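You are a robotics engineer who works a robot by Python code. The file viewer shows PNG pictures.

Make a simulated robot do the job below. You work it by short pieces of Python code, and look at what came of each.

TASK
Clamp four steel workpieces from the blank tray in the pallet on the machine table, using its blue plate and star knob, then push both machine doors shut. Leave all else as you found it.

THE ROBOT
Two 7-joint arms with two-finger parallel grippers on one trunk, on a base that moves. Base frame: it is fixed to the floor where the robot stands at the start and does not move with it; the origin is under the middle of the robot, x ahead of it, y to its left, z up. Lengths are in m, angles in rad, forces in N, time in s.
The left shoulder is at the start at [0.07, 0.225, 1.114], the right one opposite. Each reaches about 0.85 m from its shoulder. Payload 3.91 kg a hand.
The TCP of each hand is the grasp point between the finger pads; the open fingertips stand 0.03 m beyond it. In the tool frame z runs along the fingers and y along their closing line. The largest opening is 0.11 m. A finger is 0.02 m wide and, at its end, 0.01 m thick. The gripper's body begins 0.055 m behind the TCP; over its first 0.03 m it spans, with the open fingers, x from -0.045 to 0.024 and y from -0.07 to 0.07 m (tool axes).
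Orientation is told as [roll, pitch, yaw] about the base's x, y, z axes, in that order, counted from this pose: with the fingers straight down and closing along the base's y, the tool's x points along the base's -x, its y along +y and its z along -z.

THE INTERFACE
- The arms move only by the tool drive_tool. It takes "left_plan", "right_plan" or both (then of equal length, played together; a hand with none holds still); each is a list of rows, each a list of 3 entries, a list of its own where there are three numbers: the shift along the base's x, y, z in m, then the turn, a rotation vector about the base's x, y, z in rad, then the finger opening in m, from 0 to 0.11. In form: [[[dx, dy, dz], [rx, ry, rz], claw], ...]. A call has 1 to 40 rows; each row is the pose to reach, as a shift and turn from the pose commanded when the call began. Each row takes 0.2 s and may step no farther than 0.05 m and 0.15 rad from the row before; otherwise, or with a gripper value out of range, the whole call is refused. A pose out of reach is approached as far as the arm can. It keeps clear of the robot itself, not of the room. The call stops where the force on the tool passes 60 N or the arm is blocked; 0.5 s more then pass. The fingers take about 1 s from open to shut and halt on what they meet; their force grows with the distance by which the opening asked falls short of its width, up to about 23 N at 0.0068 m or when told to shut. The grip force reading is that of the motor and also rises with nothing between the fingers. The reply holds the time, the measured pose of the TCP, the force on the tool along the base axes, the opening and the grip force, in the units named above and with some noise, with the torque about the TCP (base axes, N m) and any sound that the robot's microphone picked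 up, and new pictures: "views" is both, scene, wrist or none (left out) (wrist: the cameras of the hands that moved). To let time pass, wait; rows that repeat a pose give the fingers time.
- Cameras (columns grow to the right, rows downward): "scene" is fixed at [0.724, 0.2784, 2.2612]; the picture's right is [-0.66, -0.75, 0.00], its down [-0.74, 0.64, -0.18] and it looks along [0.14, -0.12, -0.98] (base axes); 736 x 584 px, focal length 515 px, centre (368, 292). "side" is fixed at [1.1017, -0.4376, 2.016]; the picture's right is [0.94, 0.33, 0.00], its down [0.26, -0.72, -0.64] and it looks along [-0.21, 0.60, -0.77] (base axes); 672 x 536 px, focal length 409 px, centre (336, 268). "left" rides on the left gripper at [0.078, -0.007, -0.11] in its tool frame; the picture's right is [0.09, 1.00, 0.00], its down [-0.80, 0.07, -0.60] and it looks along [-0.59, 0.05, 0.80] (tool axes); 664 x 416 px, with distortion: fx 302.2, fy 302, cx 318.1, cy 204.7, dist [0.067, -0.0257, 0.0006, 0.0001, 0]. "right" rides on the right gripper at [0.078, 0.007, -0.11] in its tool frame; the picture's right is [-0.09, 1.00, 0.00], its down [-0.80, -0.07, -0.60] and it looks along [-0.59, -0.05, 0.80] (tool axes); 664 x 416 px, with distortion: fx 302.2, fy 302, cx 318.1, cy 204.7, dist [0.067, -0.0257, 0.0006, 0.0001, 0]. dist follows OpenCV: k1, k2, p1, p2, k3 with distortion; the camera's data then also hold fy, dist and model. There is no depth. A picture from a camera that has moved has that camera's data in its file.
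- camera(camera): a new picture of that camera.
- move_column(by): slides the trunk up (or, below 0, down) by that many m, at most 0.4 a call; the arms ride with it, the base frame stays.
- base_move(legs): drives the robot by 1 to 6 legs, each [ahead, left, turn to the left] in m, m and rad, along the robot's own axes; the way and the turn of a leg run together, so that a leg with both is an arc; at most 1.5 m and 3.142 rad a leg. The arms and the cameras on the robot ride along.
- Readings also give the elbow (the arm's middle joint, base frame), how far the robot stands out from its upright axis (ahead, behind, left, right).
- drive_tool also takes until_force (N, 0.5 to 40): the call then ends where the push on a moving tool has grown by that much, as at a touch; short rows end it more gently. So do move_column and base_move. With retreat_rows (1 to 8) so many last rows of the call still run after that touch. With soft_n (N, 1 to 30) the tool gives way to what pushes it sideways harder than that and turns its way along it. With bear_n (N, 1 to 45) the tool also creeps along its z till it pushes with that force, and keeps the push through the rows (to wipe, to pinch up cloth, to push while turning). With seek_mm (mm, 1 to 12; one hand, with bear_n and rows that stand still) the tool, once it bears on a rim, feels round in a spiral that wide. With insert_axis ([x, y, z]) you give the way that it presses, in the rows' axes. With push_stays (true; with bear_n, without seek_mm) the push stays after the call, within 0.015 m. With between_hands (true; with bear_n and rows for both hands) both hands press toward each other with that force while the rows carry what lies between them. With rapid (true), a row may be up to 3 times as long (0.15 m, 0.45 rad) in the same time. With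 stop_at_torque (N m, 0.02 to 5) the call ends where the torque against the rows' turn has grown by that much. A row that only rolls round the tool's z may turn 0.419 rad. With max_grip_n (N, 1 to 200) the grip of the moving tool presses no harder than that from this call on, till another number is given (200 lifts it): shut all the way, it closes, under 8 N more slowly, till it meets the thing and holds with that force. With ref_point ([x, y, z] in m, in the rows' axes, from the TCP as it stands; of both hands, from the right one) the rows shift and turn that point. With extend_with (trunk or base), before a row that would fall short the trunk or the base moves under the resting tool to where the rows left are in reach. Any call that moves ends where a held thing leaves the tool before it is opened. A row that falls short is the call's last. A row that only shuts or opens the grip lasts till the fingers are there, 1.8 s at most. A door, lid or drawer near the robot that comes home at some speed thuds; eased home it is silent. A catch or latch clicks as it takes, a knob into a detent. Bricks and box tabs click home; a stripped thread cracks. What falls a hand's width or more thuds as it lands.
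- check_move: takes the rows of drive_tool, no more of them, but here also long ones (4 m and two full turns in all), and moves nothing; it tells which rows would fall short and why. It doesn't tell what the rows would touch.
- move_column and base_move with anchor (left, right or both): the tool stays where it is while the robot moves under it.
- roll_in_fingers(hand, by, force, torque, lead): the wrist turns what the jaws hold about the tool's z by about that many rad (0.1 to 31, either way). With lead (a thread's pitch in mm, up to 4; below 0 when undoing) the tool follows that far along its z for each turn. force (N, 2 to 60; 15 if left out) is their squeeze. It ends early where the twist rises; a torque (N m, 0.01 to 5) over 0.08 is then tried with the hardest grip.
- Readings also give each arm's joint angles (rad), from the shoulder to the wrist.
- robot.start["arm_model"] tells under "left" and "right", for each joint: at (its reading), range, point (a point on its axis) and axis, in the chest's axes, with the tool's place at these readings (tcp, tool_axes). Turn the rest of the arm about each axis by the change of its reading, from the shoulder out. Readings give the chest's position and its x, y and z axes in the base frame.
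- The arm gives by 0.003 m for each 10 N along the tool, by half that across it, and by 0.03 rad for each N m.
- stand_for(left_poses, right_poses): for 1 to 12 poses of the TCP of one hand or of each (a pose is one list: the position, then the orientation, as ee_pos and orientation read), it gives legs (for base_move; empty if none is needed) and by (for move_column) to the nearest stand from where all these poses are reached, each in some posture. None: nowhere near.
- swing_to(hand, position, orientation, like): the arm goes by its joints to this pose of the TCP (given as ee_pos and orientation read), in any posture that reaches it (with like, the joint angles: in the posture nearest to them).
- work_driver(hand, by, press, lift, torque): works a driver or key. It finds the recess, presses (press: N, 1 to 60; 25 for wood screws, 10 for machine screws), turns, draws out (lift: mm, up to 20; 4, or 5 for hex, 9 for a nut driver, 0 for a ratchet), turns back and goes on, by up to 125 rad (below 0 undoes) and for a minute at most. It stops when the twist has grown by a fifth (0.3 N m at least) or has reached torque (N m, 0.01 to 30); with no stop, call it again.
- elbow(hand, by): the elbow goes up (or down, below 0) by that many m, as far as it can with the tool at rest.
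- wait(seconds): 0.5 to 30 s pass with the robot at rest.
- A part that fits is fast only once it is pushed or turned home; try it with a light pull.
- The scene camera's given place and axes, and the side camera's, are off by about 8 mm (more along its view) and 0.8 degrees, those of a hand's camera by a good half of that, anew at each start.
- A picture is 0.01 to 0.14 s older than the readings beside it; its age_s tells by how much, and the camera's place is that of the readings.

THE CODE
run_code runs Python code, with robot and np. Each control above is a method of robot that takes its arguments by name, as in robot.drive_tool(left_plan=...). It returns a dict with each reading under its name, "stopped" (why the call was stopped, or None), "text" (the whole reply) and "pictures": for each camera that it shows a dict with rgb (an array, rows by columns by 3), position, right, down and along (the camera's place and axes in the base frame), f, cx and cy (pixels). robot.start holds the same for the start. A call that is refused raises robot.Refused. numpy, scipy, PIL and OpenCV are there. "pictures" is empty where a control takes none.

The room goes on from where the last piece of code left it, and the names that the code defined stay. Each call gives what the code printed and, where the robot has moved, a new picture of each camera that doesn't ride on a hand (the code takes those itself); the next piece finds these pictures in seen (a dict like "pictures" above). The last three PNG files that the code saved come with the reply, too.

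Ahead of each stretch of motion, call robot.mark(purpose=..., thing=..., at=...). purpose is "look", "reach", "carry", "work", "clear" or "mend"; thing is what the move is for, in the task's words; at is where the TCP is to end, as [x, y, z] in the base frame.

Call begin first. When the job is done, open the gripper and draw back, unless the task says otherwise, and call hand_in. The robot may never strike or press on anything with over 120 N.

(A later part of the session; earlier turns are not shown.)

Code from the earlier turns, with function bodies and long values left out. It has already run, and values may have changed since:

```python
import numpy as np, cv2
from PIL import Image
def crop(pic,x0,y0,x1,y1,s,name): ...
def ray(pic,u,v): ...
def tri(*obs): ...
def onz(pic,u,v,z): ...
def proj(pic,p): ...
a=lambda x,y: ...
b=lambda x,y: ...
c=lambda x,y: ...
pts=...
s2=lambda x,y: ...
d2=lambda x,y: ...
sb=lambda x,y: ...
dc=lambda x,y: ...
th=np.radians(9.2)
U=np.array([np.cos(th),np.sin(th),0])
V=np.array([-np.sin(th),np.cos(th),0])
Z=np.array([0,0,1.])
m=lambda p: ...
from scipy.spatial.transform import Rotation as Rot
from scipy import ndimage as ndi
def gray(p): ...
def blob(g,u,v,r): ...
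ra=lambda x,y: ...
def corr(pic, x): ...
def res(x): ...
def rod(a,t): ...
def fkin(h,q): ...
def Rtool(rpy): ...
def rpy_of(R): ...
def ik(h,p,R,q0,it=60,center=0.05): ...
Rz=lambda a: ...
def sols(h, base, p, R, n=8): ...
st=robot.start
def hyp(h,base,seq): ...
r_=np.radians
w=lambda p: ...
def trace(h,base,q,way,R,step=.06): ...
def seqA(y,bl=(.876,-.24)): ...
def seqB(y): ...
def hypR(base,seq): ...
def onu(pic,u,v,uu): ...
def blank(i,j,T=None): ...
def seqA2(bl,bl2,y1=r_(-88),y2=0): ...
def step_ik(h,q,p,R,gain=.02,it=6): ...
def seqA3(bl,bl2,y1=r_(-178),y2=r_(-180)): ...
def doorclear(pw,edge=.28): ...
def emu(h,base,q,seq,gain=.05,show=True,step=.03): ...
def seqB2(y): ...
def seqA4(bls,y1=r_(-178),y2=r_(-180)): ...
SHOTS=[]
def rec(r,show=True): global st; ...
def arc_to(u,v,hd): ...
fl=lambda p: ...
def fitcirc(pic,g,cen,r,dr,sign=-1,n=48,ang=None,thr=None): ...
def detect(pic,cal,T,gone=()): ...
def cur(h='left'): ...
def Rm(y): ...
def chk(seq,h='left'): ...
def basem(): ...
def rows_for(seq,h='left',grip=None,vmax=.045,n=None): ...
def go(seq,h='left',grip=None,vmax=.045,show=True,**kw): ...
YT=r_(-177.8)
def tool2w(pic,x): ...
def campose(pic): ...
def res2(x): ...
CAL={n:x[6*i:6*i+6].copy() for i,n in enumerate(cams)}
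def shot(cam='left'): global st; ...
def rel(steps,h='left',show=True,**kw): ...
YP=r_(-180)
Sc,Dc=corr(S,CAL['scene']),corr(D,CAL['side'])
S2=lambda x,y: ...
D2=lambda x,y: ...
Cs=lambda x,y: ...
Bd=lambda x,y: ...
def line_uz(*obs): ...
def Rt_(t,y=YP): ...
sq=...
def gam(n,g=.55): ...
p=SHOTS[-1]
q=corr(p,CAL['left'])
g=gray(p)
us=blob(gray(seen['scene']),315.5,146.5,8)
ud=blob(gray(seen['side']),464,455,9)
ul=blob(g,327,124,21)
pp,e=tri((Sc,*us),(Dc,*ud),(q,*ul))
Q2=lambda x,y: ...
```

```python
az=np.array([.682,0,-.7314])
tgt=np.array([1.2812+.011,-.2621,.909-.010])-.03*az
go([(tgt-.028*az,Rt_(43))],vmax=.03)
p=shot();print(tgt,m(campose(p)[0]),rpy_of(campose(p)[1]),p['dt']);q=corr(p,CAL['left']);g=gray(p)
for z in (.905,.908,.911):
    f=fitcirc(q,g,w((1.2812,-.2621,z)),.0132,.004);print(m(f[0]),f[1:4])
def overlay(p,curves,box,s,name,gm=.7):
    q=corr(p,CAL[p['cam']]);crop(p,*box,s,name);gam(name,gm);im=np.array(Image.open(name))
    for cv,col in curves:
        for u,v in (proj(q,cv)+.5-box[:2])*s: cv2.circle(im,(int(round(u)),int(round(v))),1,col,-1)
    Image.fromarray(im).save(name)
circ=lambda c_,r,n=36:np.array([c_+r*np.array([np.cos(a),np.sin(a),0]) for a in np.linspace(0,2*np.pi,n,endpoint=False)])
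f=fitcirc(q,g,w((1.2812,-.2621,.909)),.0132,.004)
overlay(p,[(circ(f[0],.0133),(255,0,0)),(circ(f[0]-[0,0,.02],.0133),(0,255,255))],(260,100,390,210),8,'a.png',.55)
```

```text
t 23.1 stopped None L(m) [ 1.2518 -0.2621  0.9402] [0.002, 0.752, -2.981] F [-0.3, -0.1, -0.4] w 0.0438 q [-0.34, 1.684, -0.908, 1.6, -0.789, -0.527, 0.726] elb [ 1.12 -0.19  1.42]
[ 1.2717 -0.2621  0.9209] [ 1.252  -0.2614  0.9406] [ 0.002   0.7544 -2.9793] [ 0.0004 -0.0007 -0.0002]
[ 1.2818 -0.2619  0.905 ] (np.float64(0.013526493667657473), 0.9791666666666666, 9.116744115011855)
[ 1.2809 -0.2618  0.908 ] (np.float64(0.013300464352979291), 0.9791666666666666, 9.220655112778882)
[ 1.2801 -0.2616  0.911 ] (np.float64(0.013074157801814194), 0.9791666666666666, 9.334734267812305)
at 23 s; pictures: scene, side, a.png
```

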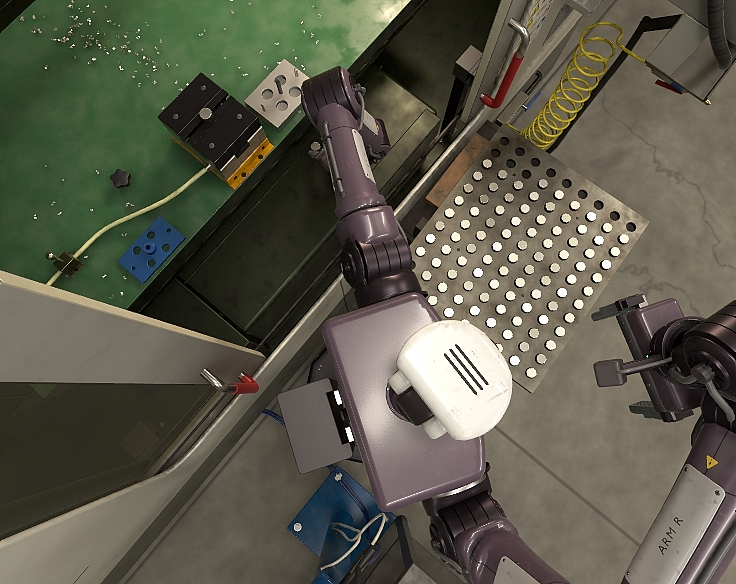

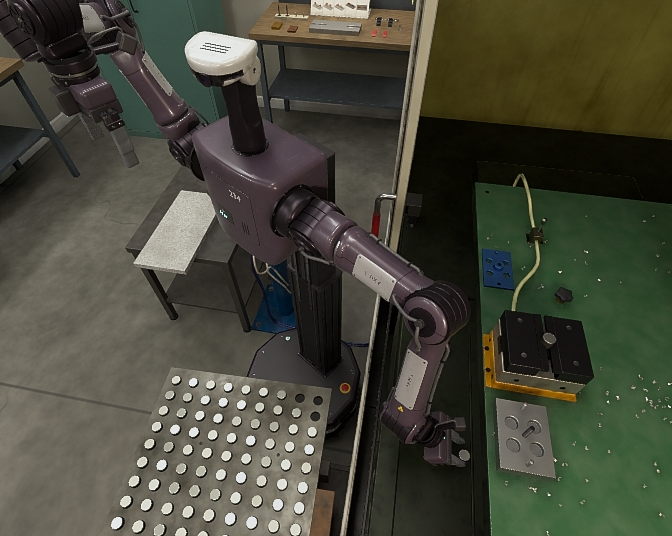

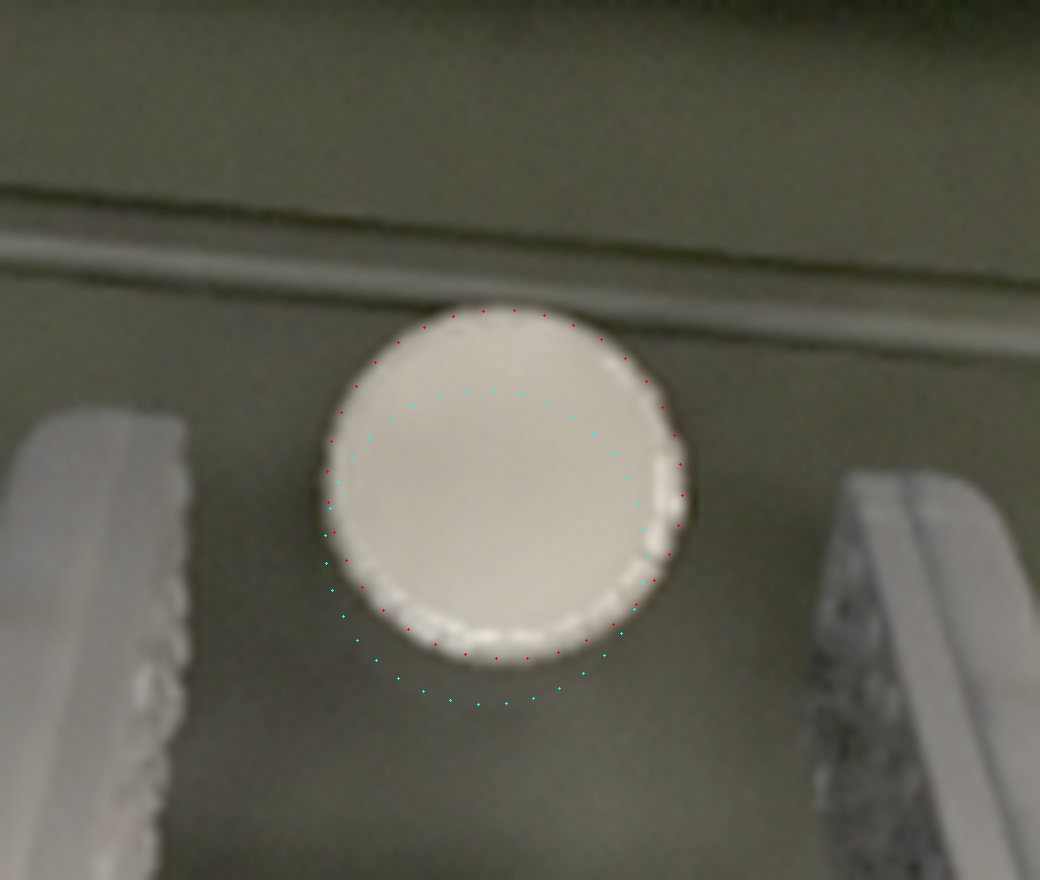

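```python
d=np.array([1.2715,-.2618,.920])-m(campose(SHOTS[-1])[0])
r=rel([(d*k/6,.037) for k in range(1,7)],until_force=6)
if not r['stopped']:
    r=rel([((0,0,0),0.)]);print(r['left_grasp_force'],r['left_moment'])
    def inhand(p,guess):
        t,R=campose(p);q=corr(p,CAL['left']);g=gray(p);f=fitcirc(q,g,t+R@guess,.0132,.003)
        return R.T@(f[0]-t),f[1:3],proj(q,f[0])[0]
    gs=np.array([-.001,0,.015])
    p=shot();print(inhand(p,gs));crop(p,240,110,400,250,6,'a.png')
    r=rel([((-.002,0,.005),),((-.006,0,.014),),((-.008,0,.018),)]);print(r['left_grasp_force'],r['left_moment'])
    p=shot();print(inhand(p,gs))
    r=rec(robot.wait(seconds=1.0));print(r['left_grasp_force'],r['left_moment'])
    p=shot();print(inhand(p,gs));crop(p,240,110,400,250,6,'b.png')
```

```text
t 24.7 stopped None L(m) [ 1.2708 -0.2631  0.9205] [0.002, 0.752, -2.981] F [-0.1, -0.2, 0.3] w 0.0365 q [-0.351, 1.613, -0.911, 1.489, -0.735, -0.517, 0.646] elb [ 1.12 -0.18  1.4 ]
t 25.7 stopped None L(m) [ 1.2711 -0.2628  0.9204] [0.0, 0.752, -2.982] F [0.3, -0.4, 0.5] w 0.026 q [-0.353, 1.611, -0.911, 1.487, -0.735, -0.515, 0.644] elb [ 1.12 -0.18  1.4 ]
23.3 [-0.01, -0.03, -0.05]
(array([-0.0015,  0.0001,  0.0145]), (np.float64(0.013195416865838295), 0.9791666666666666), array([322.9304, 186.9229]))
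t 26.8 stopped None L(m) [ 1.2639 -0.2617  0.9394] [-0.001, 0.753, -2.982] F [-0.2, 0.2, -1.3] w 0.026 q [-0.351, 1.681, -0.922, 1.567, -0.754, -0.504, 0.7] elb [ 1.11 -0.19  1.41]
22.9 [0.03, 0.02, 0.01]
(array([-0.0015,  0.0001,  0.0145]), (np.float64(0.01318074801778738), 0.9791666666666666), array([322.9326, 186.8848]))
t 27.8 stopped None L(m) [ 1.264  -0.2618  0.9393] [-0.001, 0.753, -2.982] F [0.0, 0.0, -1.8] w 0.026 q [-0.351, 1.681, -0.922, 1.567, -0.754, -0.504, 0.7] elb [ 1.11 -0.19  1.41]
23.3 [0.01, 0.03, 0.01]
(array([-0.0015,  0.0001,  0.0145]), (np.float64(0.013180278031157589), 0.9583333333333334), array([322.9366, 186.8684]))
at 28 s; pictures: scene, side, a.png, b.png
```

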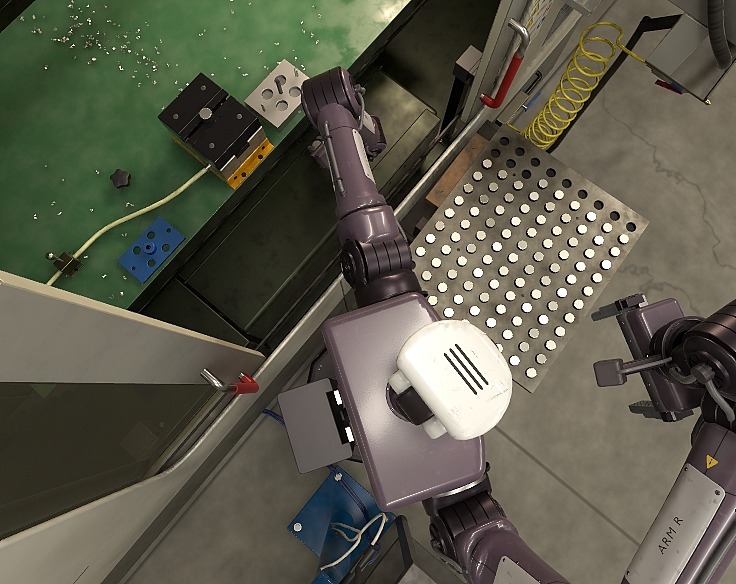

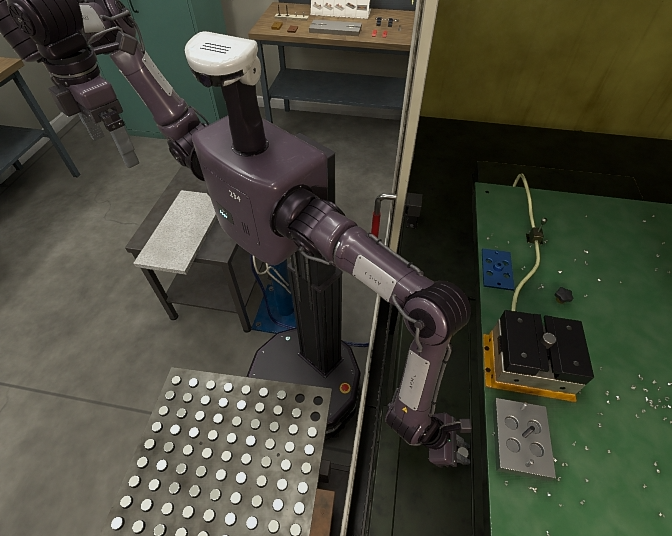

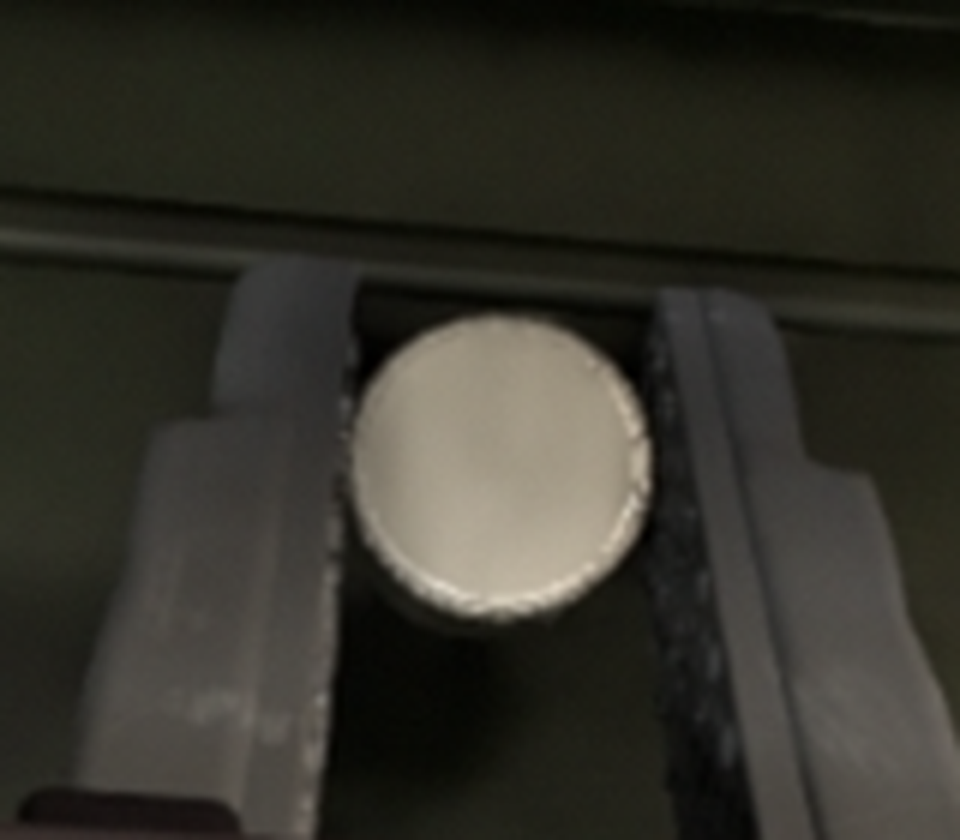

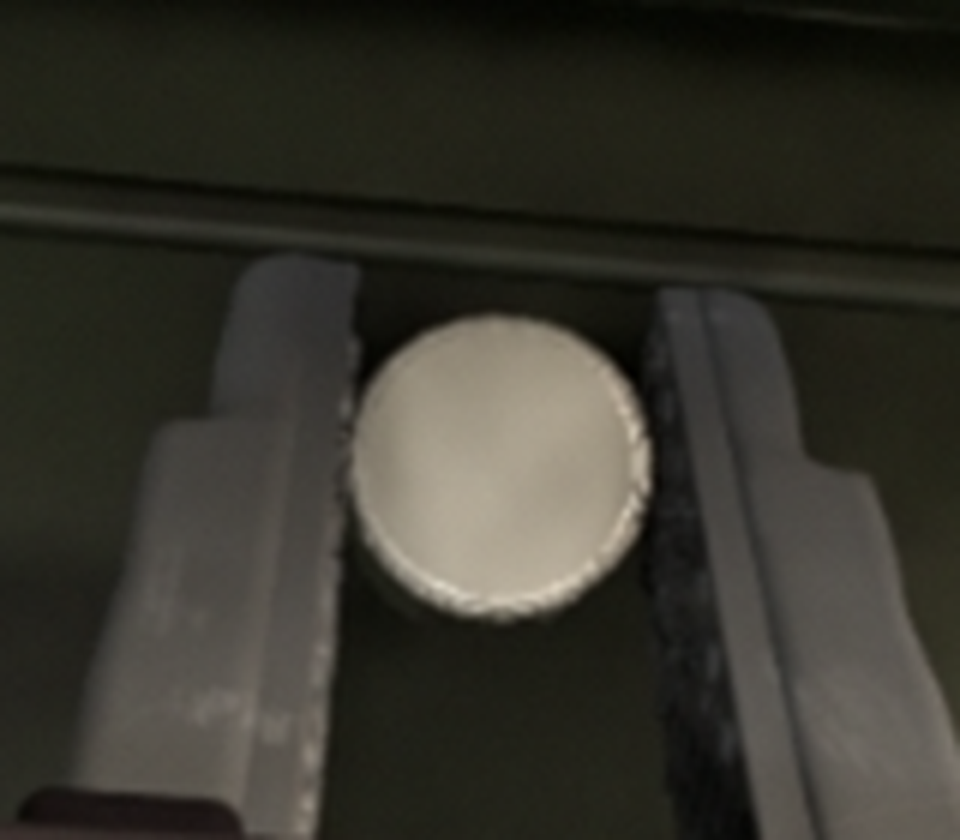

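```python
R4=Rz(r_(25))@Rt_(43)
robot.mark(purpose='carry',thing='steel workpiece to the pallet',at=fl(w((1.331,-.285,1.13))))
sq=[((1.228,-.27,1.02),Rz(r_(5))@Rt_(43)),((1.235,-.29,1.145),Rz(r_(18))@Rt_(43)),((1.308,-.296,1.172),R4)]
print(chk(sq))
go(sq,vmax=.027)
p=shot();print(inhand(p,gs),m(campose(p)[0]),rpy_of(campose(p)[1]));crop(p,0,0,664,416,2,'a.png');crop(p,200,0,520,240,4,'b.png')
```

```text
every row is in reach
t 30.8 stopped None L(m) [ 1.3067 -0.297   1.1708] [0.005, 0.748, -2.544] F [0.3, 0.3, -1.2] w 0.026 q [-0.117, 2.203, -1.023, 1.581, -1.054, 0.164, 0.827] elb [ 1.07 -0.17  1.56]
(array([-0.0015,  0.0002,  0.0146]), (np.float64(0.012836752457354862), 0.8333333333333334), array([323.0641, 186.7849])) [ 1.3085 -0.2964  1.1717] [ 0.0051  0.7504 -2.5447]
at 31 s; pictures: scene, side, a.png, b.png
```

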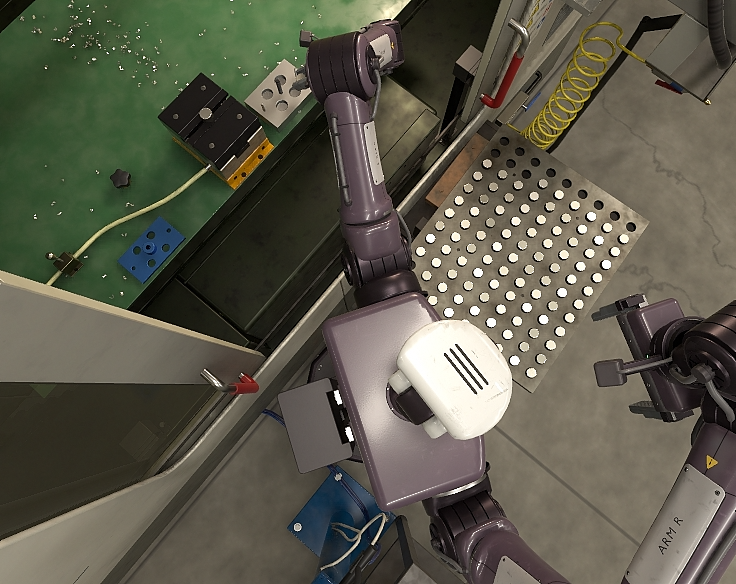

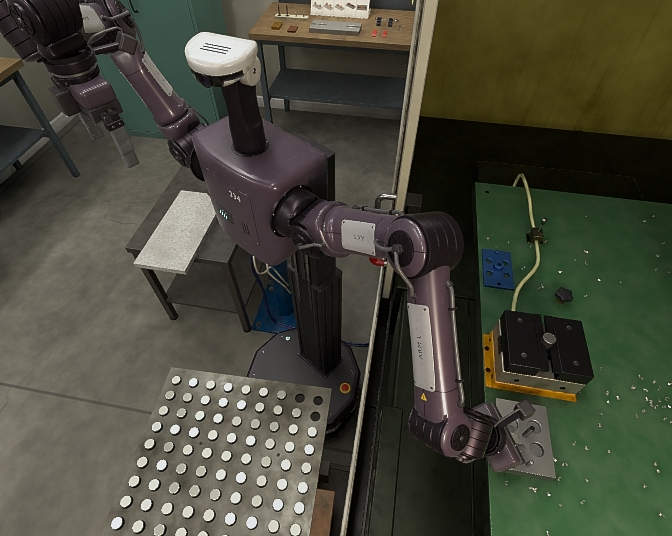

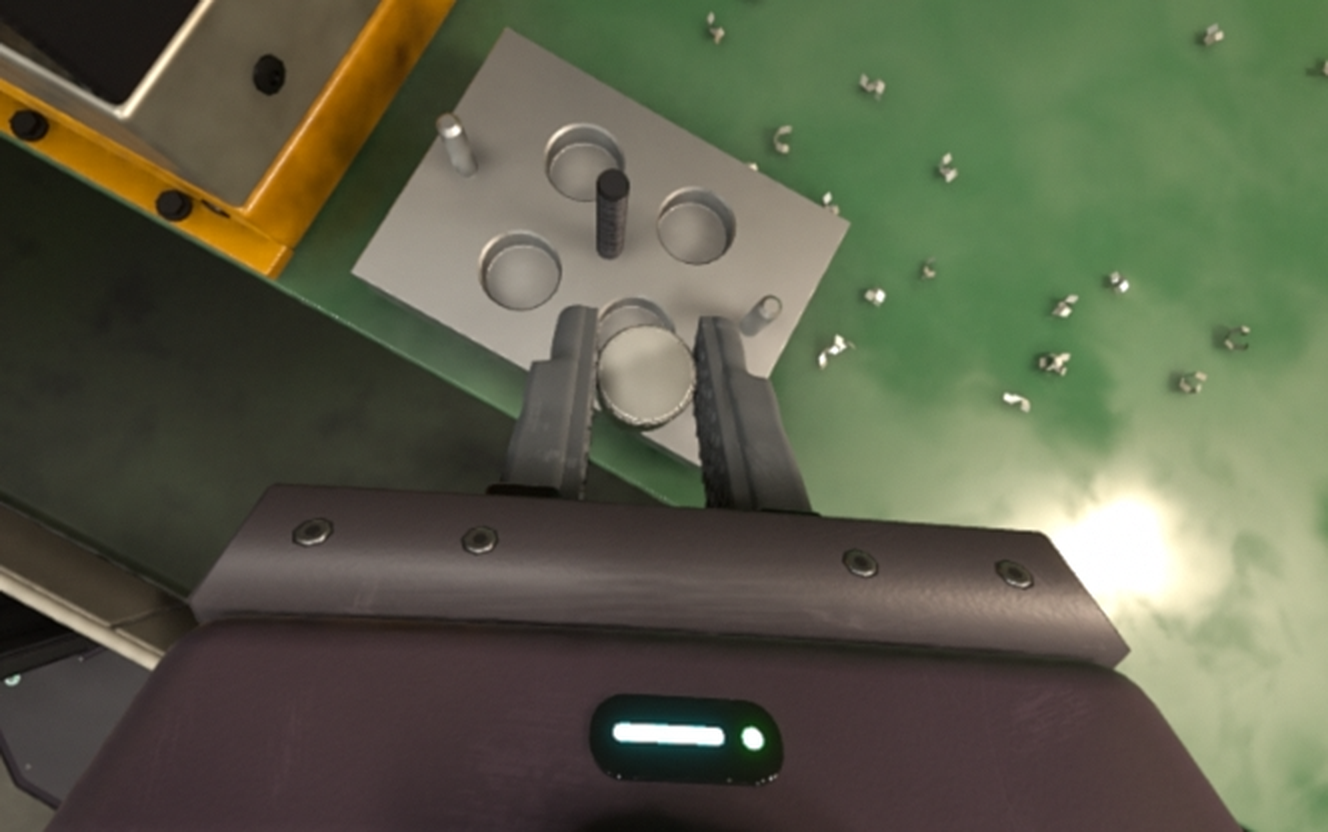

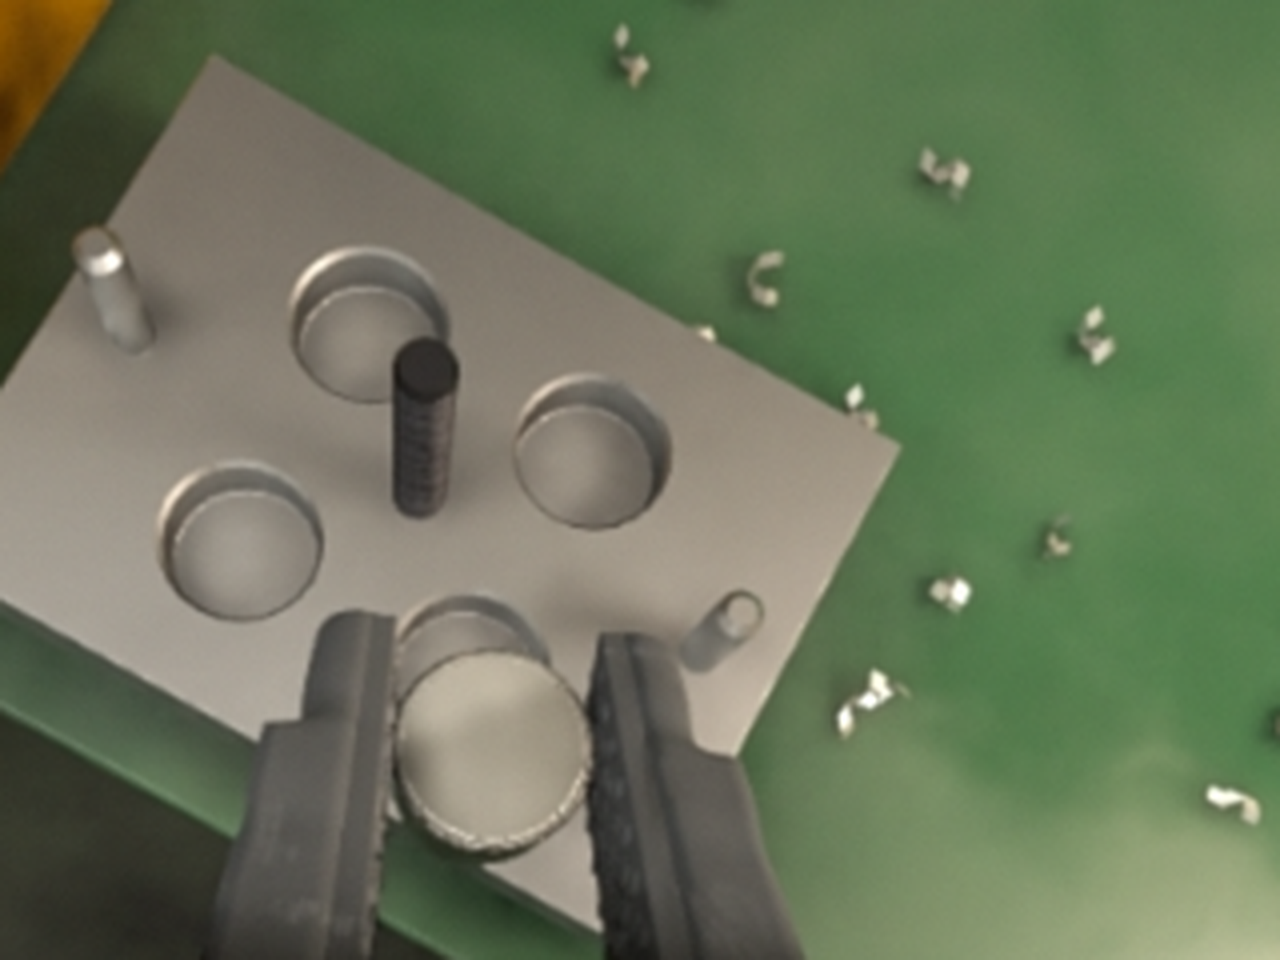

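```python
p=SHOTS[-1];PV1=p;q=corr(p,CAL['left']);g=gray(p)
Q2=lambda x,y:(q,x/2-.5,y/2-.5);Q4=lambda x,y:(q,200+x/4-.5,y/4-.5)
o1={'pal_c1':Q2(352,273),'pal_c2':Q4(215,54),'pal_c3':Q4(902,445),'stud top':Q4(426,368),'pinL top':Q4(95,243),'pinR top':Q4(744,608),'h1':Q4(240,540),'h2':Q4(370,325),'h3':Q4(593,451)}
for k,v in o1.items():
    (_,u1,v1),(_,u2,v2)=pts[k];pp,e=tri((Sc,u1,v1),(Dc,u2,v2),v,v,v);print(k,m(pp),np.round(e,4),m(onz(*v,1.099)))
for k in('h1','h2','h3'):
    f=fitcirc(q,g,onz(*o1[k],1.099),.0148,.0012,sign=0);print(k,m(f[0]),f[1:4])
for z in(1.091,1.089,1.087,1.085): print(z,m(onz(*Q4(368,288),z))-m(onz(*Q4(368,250),1.099)))
```

```text
pal_c1 [ 1.3093 -0.1826  1.098 ] [0.0008 0.0004 0.0004 0.0004 0.0004] [ 1.3089 -0.1834  1.099 ]
pal_c2 [ 1.4188 -0.1834  1.0985] [0.0003 0.0011 0.0004 0.0004 0.0004] [ 1.4181 -0.1839  1.099 ]
pal_c3 [ 1.4178 -0.3323  1.0985] [0.0003 0.0013 0.0004 0.0004 0.0004] [ 1.417  -0.3322  1.099 ]
stud top [ 1.3637 -0.2576  1.1484] [0.0018 0.0005 0.0007 0.0007 0.0007] [ 1.3851 -0.2469  1.099 ]
pinL top [ 1.365  -0.1963  1.1233] [0.0002 0.0013 0.0004 0.0004 0.0004] [ 1.3748 -0.1834  1.099 ]
pinR top [ 1.3645 -0.3174  1.1226] [0.0007 0.0004 0.0003 0.0003 0.0003] [ 1.3742 -0.3204  1.099 ]
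h1 [ 1.3396 -0.2333  1.0992] [0.0001 0.0007 0.0002 0.0002 0.0002] [ 1.3394 -0.2333  1.099 ]
h2 [ 1.3875 -0.234   1.0992] [0.0007 0.0005 0.0004 0.0004 0.0004] [ 1.3871 -0.2339  1.099 ]
h3 [ 1.3874 -0.2817  1.0988] [0.0011 0.0004 0.0004 0.0004 0.0004] [ 1.3868 -0.2816  1.099 ]
h1 [ 1.3387 -0.2342  1.099 ] (np.float64(0.014494343982212752), 0.9166666666666666, 2.9824846401360827)
h2 [ 1.3862 -0.2345  1.099 ] (np.float64(0.01446141977189678), 0.8333333333333334, 1.9355003087767297)
h3 [ 1.3859 -0.282   1.099 ] (np.float64(0.014416217535710634), 0.8333333333333334, 2.4993153045861893)
1.091 [-0.0025 -0.0012 -0.008 ]
1.089 [-0.0016 -0.0006 -0.01  ]
1.087 [-0.0006 -0.     -0.012 ]
1.085 [ 0.0004  0.0006 -0.014 ]
at 31 s; pictures: none, as the robot has not moved
```

```python
PCEN=np.array([1.3632,-.2578]);ZP=1.099
def edgefit(q,g,a_,b_,dr=.004,n=20):
    a_,b_=np.array(a_),np.array(b_);t=(b_-a_)/np.linalg.norm(b_-a_);nn=np.array([-t[1],t[0],0]);s=np.linspace(0,1,n);rs=np.linspace(-dr,dr,81)
    X=a_+(b_-a_)*s[:,None,None]+nn*rs[None,:,None];uv=proj(q,X.reshape(-1,3)@np.array([U,V,Z]))
    pr=ndi.map_coordinates(g,[uv[:,1],uv[:,0]],order=3,mode='nearest').reshape(n,-1);gr=np.abs(ndi.gaussian_filter1d(pr,4,axis=1,order=1))
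    k=gr.argmax(1);return X[np.arange(n),k]
def pallet(p,off=(0,0)):
    q=corr(p,CAL['left']);g=np.asarray(p['rgb']).astype(float)[:,:,[0,2]].mean(2);u0,v0=PCEN+off
    for nm,a_,b_,ax in (('farL',(.0548,.07),(.0548,.045),0),('farR',(.0548,-.045),(.0548,-.07),0),('nearL',(-.0548,.072),(-.0548,.055),0),('nearR',(-.0548,-.055),(-.0548,-.072),0),('leftF',(.05,.0745),(.02,.0745),1),('leftN',(-.02,.0745),(-.05,.0745),1),('rightF',(.05,-.0745),(.02,-.0745),1),('rightN',(-.02,-.0745),(-.05,-.0745),1)):
        E=edgefit(q,g,(u0+a_[0],v0+a_[1],ZP),(u0+b_[0],v0+b_[1],ZP));print(nm,'%.4f(%.1f)'%(np.median(E[:,ax]),1e3*E[:,ax].std()),end='  ')
    print()
    for su,sv in((-1,1),(1,1),(1,-1),(-1,-1)):
        f=fitcirc(q,g,w((u0+su*.024,v0+sv*.024,ZP)),.0146,.002,sign=0)
        if f: print((su,sv),m(f[0]),np.round(f[1:3],4),end='  ')
    print()
pallet(PV1)
bt=np.array([-.0015,.0001,.0145])
def held(p,bt): t,R=campose(p);return m(t+R@bt)
d=np.array([1.339,-.2813,1.136])-held(PV1,bt);print(d)
rv=m(Rot.from_matrix(Rz(th)@Rz(r_(25))@Rt_(43.1)@campose(PV1)[1].T).as_rotvec())
rel([(d*[.4,.4,.2],None,rv*.4),(d*[.8,.8,.55],None,rv*.8),(d*[1,1,.85],None,rv),(d,None,rv)])
p=shot();print(inhand(p,gs),held(p,bt),rpy_of(campose(p)[1]));pallet(p);crop(p,160,0,480,240,4,'b.png')
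```

```text
farL 1.4179(0.1)  farR 1.4171(1.2)  nearL 1.3087(0.0)  nearR 1.3079(1.2)  leftF -0.1834(0.1)  leftN -0.1828(0.1)  rightF -0.3323(0.1)  rightN -0.3305(2.4)  
(-1, 1) [ 1.3387 -0.2342  1.099 ] [0.0145 0.9583]  (1, 1) [ 1.3862 -0.2345  1.099 ] [0.0145 0.8542]  (1, -1) [ 1.3859 -0.282   1.099 ] [0.0144 0.8125]  (-1, -1) [ 1.3381 -0.2815  1.099 ] [0.0146 0.6667]  
[ 0.0225  0.0115 -0.0241]
t 32.5 stopped None L(m) [ 1.332  -0.2846  1.1474] [0.004, 0.749, -2.54] F [0.6, 0.0, 0.0] w 0.026 q [-0.119, 2.136, -1.087, 1.524, -0.995, 0.141, 0.815] elb [ 1.08 -0.17  1.55]
(array([-0.0015,  0.0001,  0.0145]), (np.float64(0.012772799163826771), 0.875), array([322.9612, 186.8959])) [ 1.3414 -0.2807  1.1353] [ 0.0037  0.7507 -2.5384]
farL 1.4196(0.1)  farR 1.4188(0.6)  nearL 1.3108(0.1)  nearR 1.3071(1.8)  leftF -0.1837(0.1)  leftN -0.1832(0.0)  rightF -0.3323(0.1)  rightN -0.3312(2.0)  
(-1, 1) [ 1.3404 -0.2336  1.099 ] [0.0142 0.75  ]  (1, 1) [ 1.3881 -0.2346  1.099 ] [0.0144 0.9375]  (1, -1) [ 1.3878 -0.2821  1.099 ] [0.0145 0.7917]  (-1, -1) [ 1.3406 -0.2814  1.099 ] [0.0148 0.6667]
at 33 s; pictures: scene, side, b.png
```

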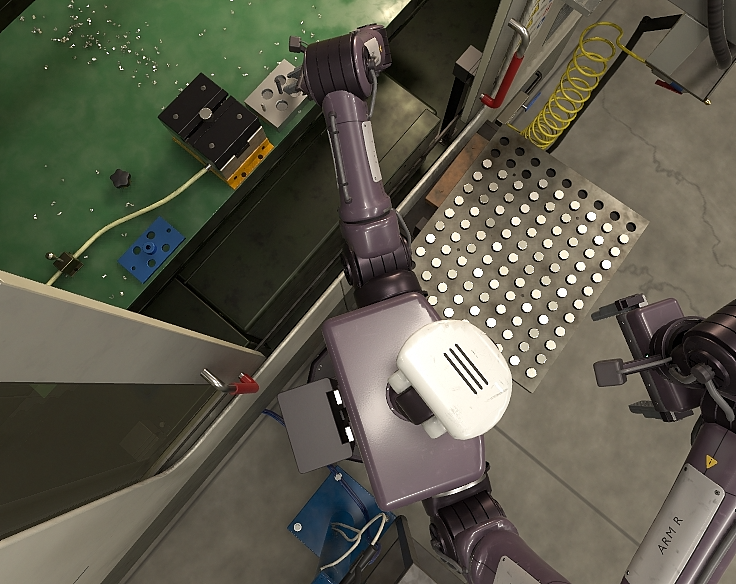

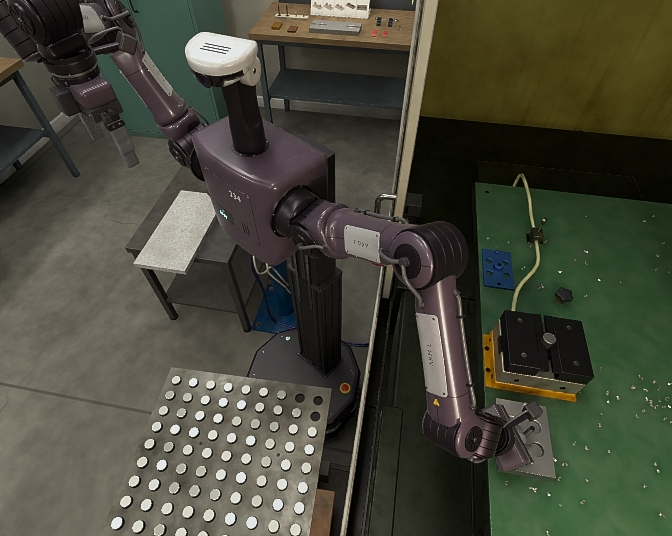

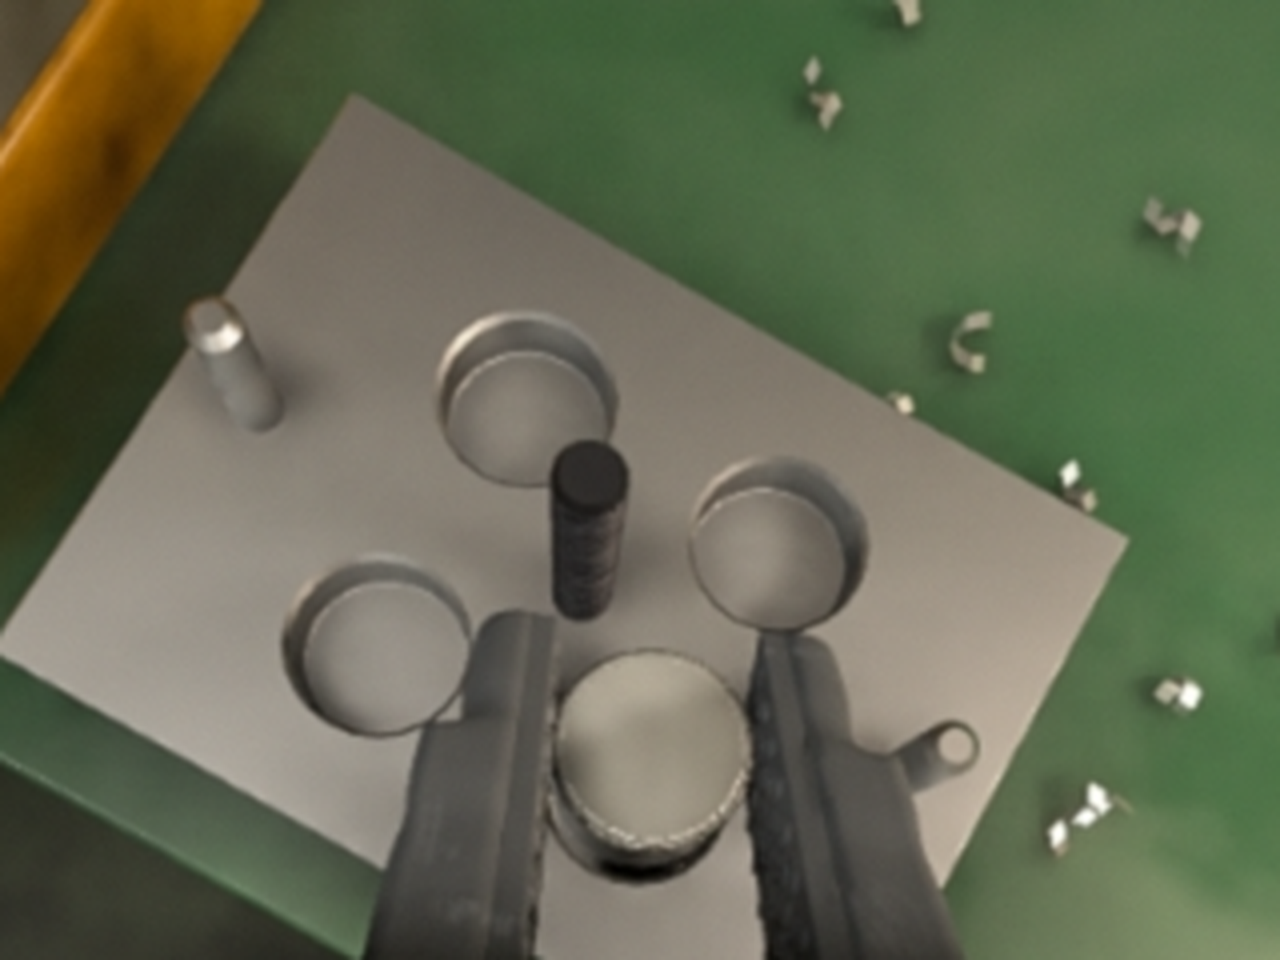

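```python
r=rel([((-.0004,-.001,-z),) for z in (.003,.007,.011,.014,.017,.019,.021,.023,.025)],until_force=5)
p=shot();print(inhand(p,gs),held(p,bt),r['left_moment'],r.get('heard'));pallet(p);crop(p,160,0,480,240,4,'b.png')
```

```text
t 34.9 stopped stopped in row 9 (left hand): the force on the tool changed by as much as was asked; the commanded pose now lies on the row's line, as far along as the tool got L(m) [ 1.3307 -0.2863  1.1259] [0.002, 0.75, -2.539] F [0.5, 0.3, -0.1] w 0.026 q [-0.141, 2.079, -1.063, 1.491, -0.998, 0.115, 0.826] elb [ 1.08 -0.18  1.53]
(array([-0.0016,  0.0001,  0.0144]), (np.float64(0.012998980417349995), 0.875), array([322.9506, 187.0696])) [ 1.3402 -0.2821  1.1148] [-0.05, 0.09, 0.02] None
farL 1.4185(0.1)  farR 1.4177(0.7)  nearL 1.3098(0.1)  nearR 1.3073(2.0)  leftF -0.1837(0.1)  leftN -0.1833(0.0)  rightF -0.3320(0.1)  rightN -0.3324(2.1)  
(-1, 1) [ 1.3396 -0.2343  1.099 ] [0.0144 0.75  ]  (1, 1) [ 1.3871 -0.2346  1.099 ] [0.0144 0.8333]  (1, -1) [ 1.3867 -0.282   1.099 ] [0.0144 0.875 ]  (-1, -1) [ 1.3408 -0.2818  1.099 ] [0.0157 0.6458]
at 35 s; pictures: scene, side, b.png
```

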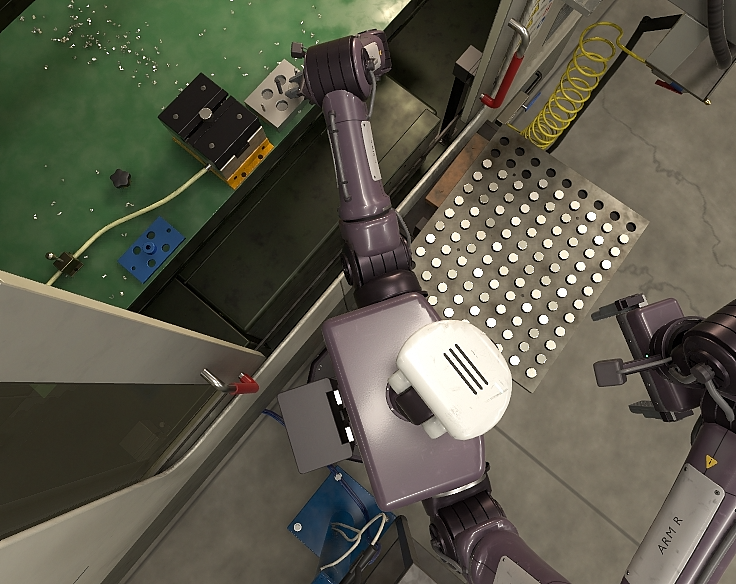

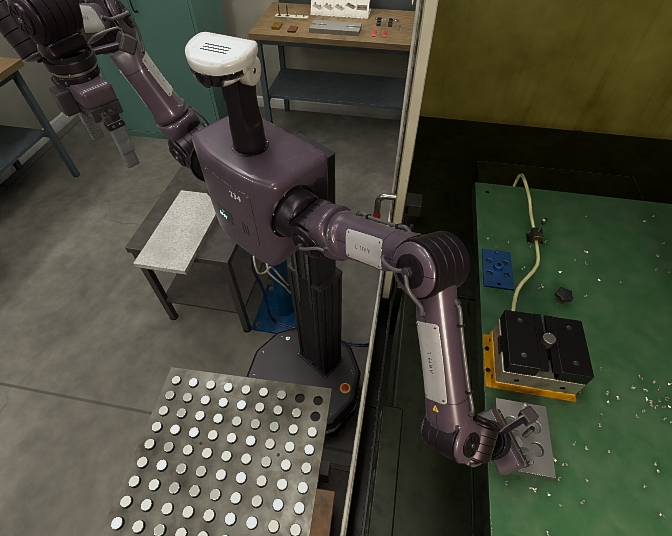

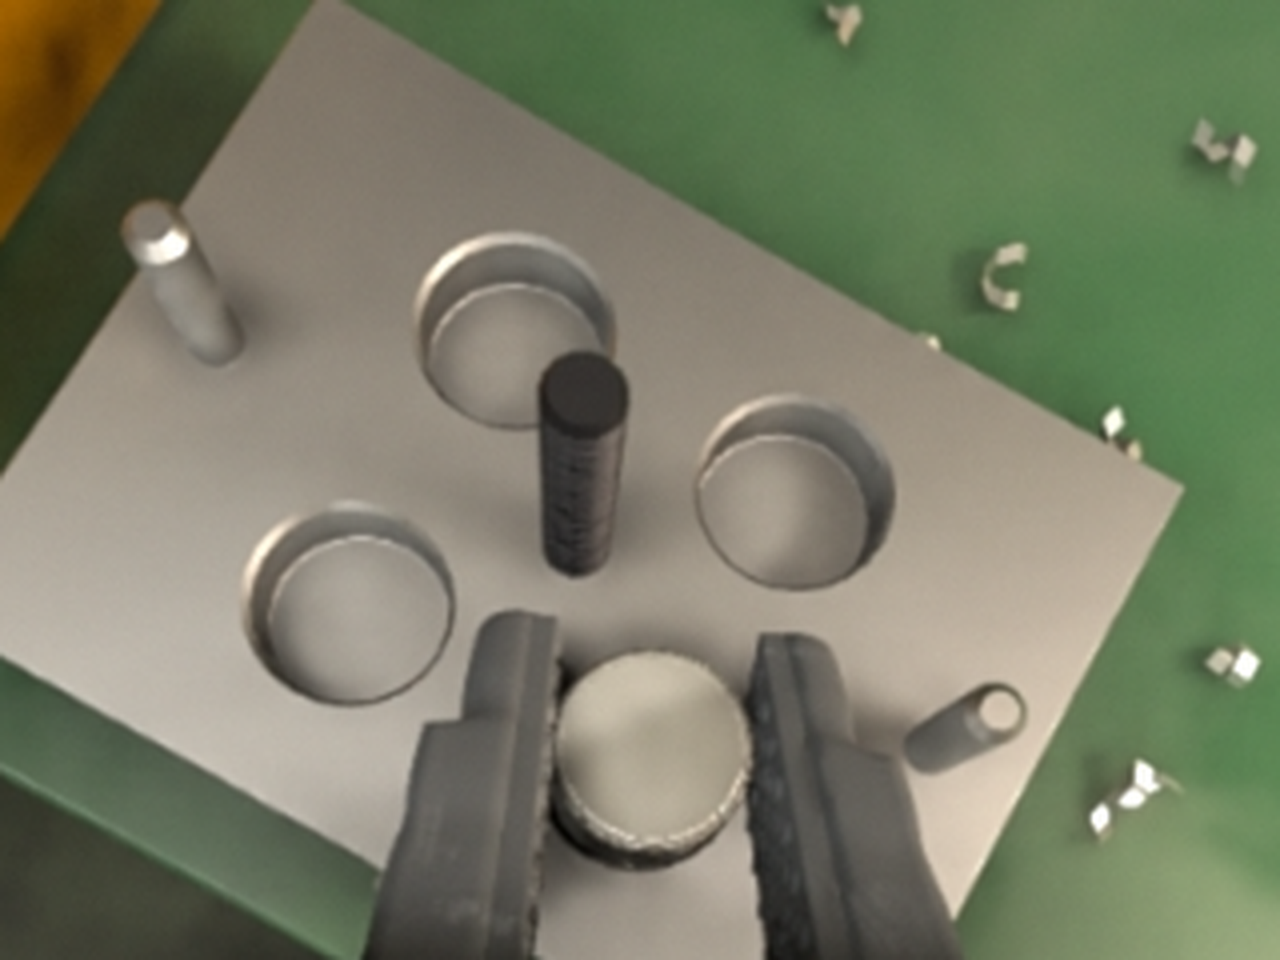

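```python
robot.mark(purpose='clear',thing='steel workpiece in the pallet',at=fl(w((1.31,-.295,1.16))))
r=rel([((0,0,0),.036)])
p=shot();q=corr(p,CAL['left']);g=gray(p)
for z in(1.108,1.111,1.114): f=fitcirc(q,g,w((1.34,-.282,z)),.0132,.003);print(m(f[0]),f[1:3])
crop(p,160,0,480,240,4,'b.png')
```

```text
t 35.8 stopped None L(m) [ 1.3299 -0.286   1.1268] [0.0, 0.75, -2.541] F [-0.6, 0.2, 0.2] w 0.0357 q [-0.141, 2.08, -1.065, 1.492, -0.998, 0.115, 0.826] elb [ 1.08 -0.18  1.53]
[ 1.3399 -0.2825  1.108 ] (np.float64(0.013163264205044156), 0.875)
[ 1.3393 -0.2825  1.111 ] (np.float64(0.012921948466033456), 0.875)
[ 1.3388 -0.2825  1.114 ] (np.float64(0.012674451883219577), 0.875)
at 36 s; pictures: scene, side, b.png
```

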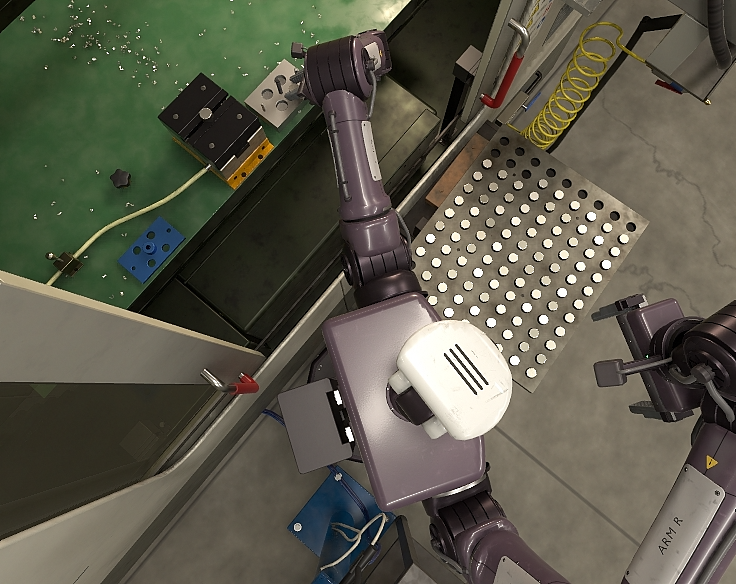

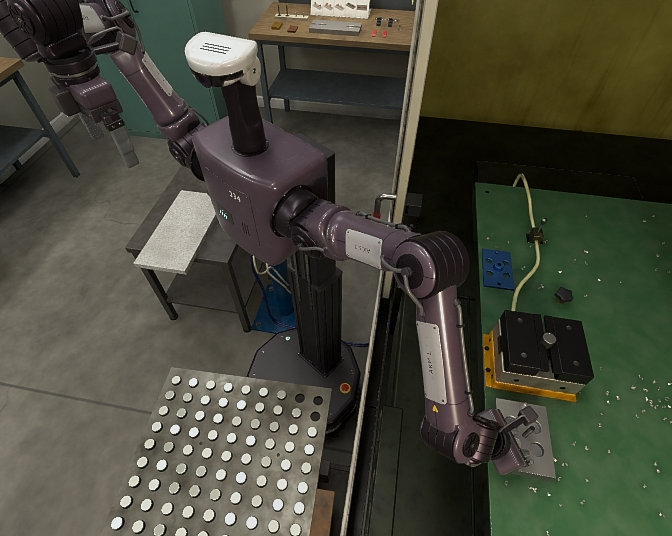

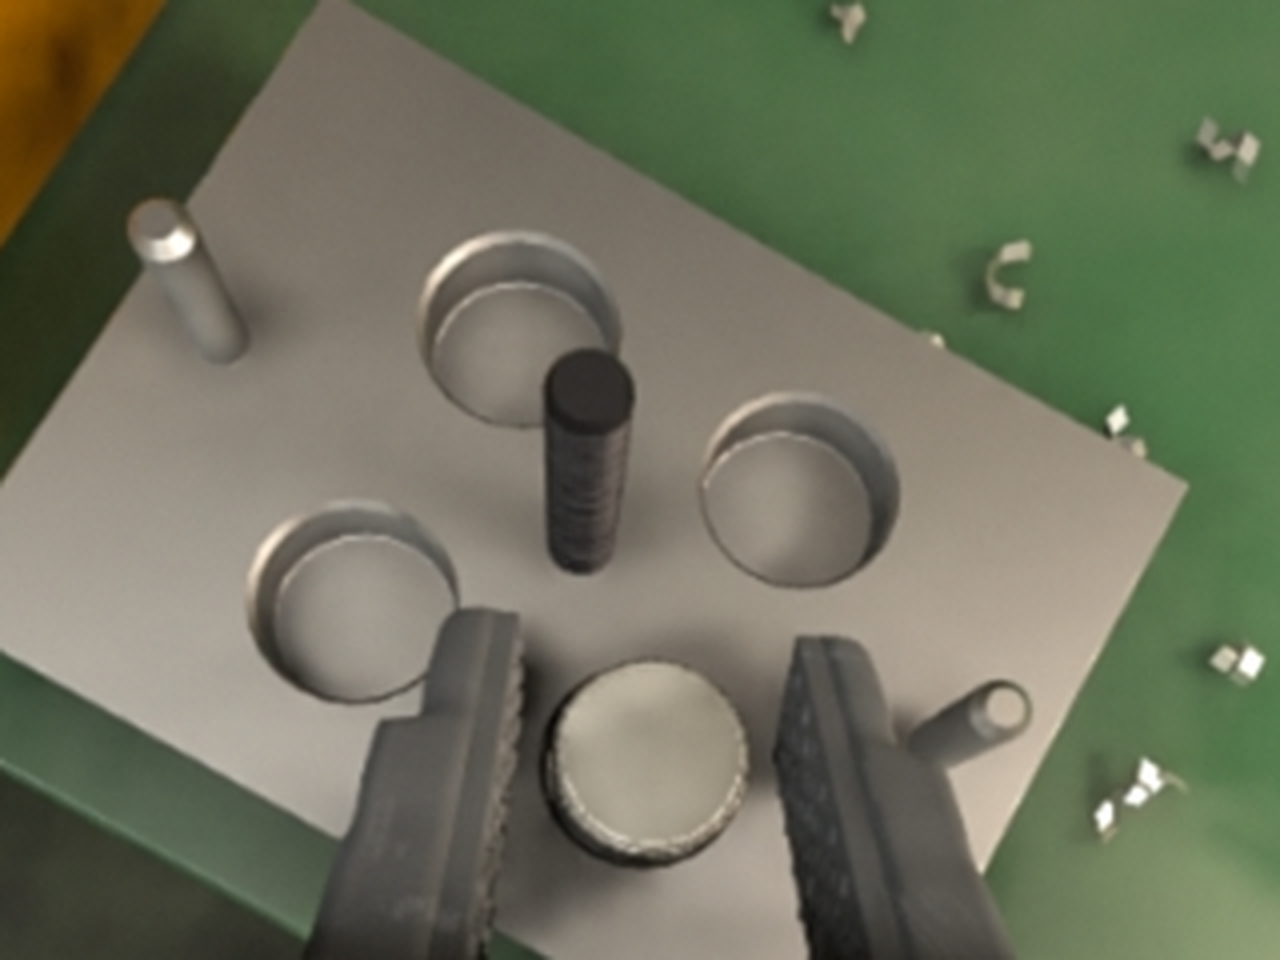

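```python
B={2:np.array([.8758,-.2409]),3:np.array([.8776,-.2903]),4:np.array([.8804,-.3384])}
robot.mark(purpose='reach',thing='steel workpiece in the blank tray',at=fl(w((*B[2],.818))))
c0=m(cur()[0])
sq=[(c0+[-.022,-.010,.028],R4),((1.21,-.28,1.155),Rz(r_(15))@Rt_(28)),((1.04,-.25,1.02),Rt_(6)),((*B[2],.885),YT),((*B[2],.842),YT)]
t=chk(sq+[((*B[2],.812),YT)]);print(t)
def lookblank(j):
    p=shot();q=corr(p,CAL['left']);f=fitcirc(q,gray(p),w((*B[j],.7991)),.0132,.005);t=m(campose(p)[0]);print('blank',m(f[0]),f[1:3],'tcp',t,rpy_of(campose(p)[1]));return p,m(f[0]),t
if t.startswith('every'):
    go(sq);p,bb,t=lookblank(2);crop(p,160,80,480,280,4,'a.png')
```

```text
every row is in reach
t 40.1 stopped None L(m) [ 0.8769 -0.24    0.8415] [0.003, 0.003, -2.943] F [0.5, -0.3, 1.1] w 0.0357 q [0.187, 1.26, -1.105, 1.801, -0.719, -0.487, 0.822] elb [ 1.09 -0.18  1.3 ]
blank [ 0.8753 -0.2402  0.7991] (np.float64(0.013257787738687327), 0.9791666666666666) tcp [ 0.8772 -0.2404  0.8407] [ 0.0029  0.0024 -2.9408]
at 40 s; pictures: scene, side, a.png
```

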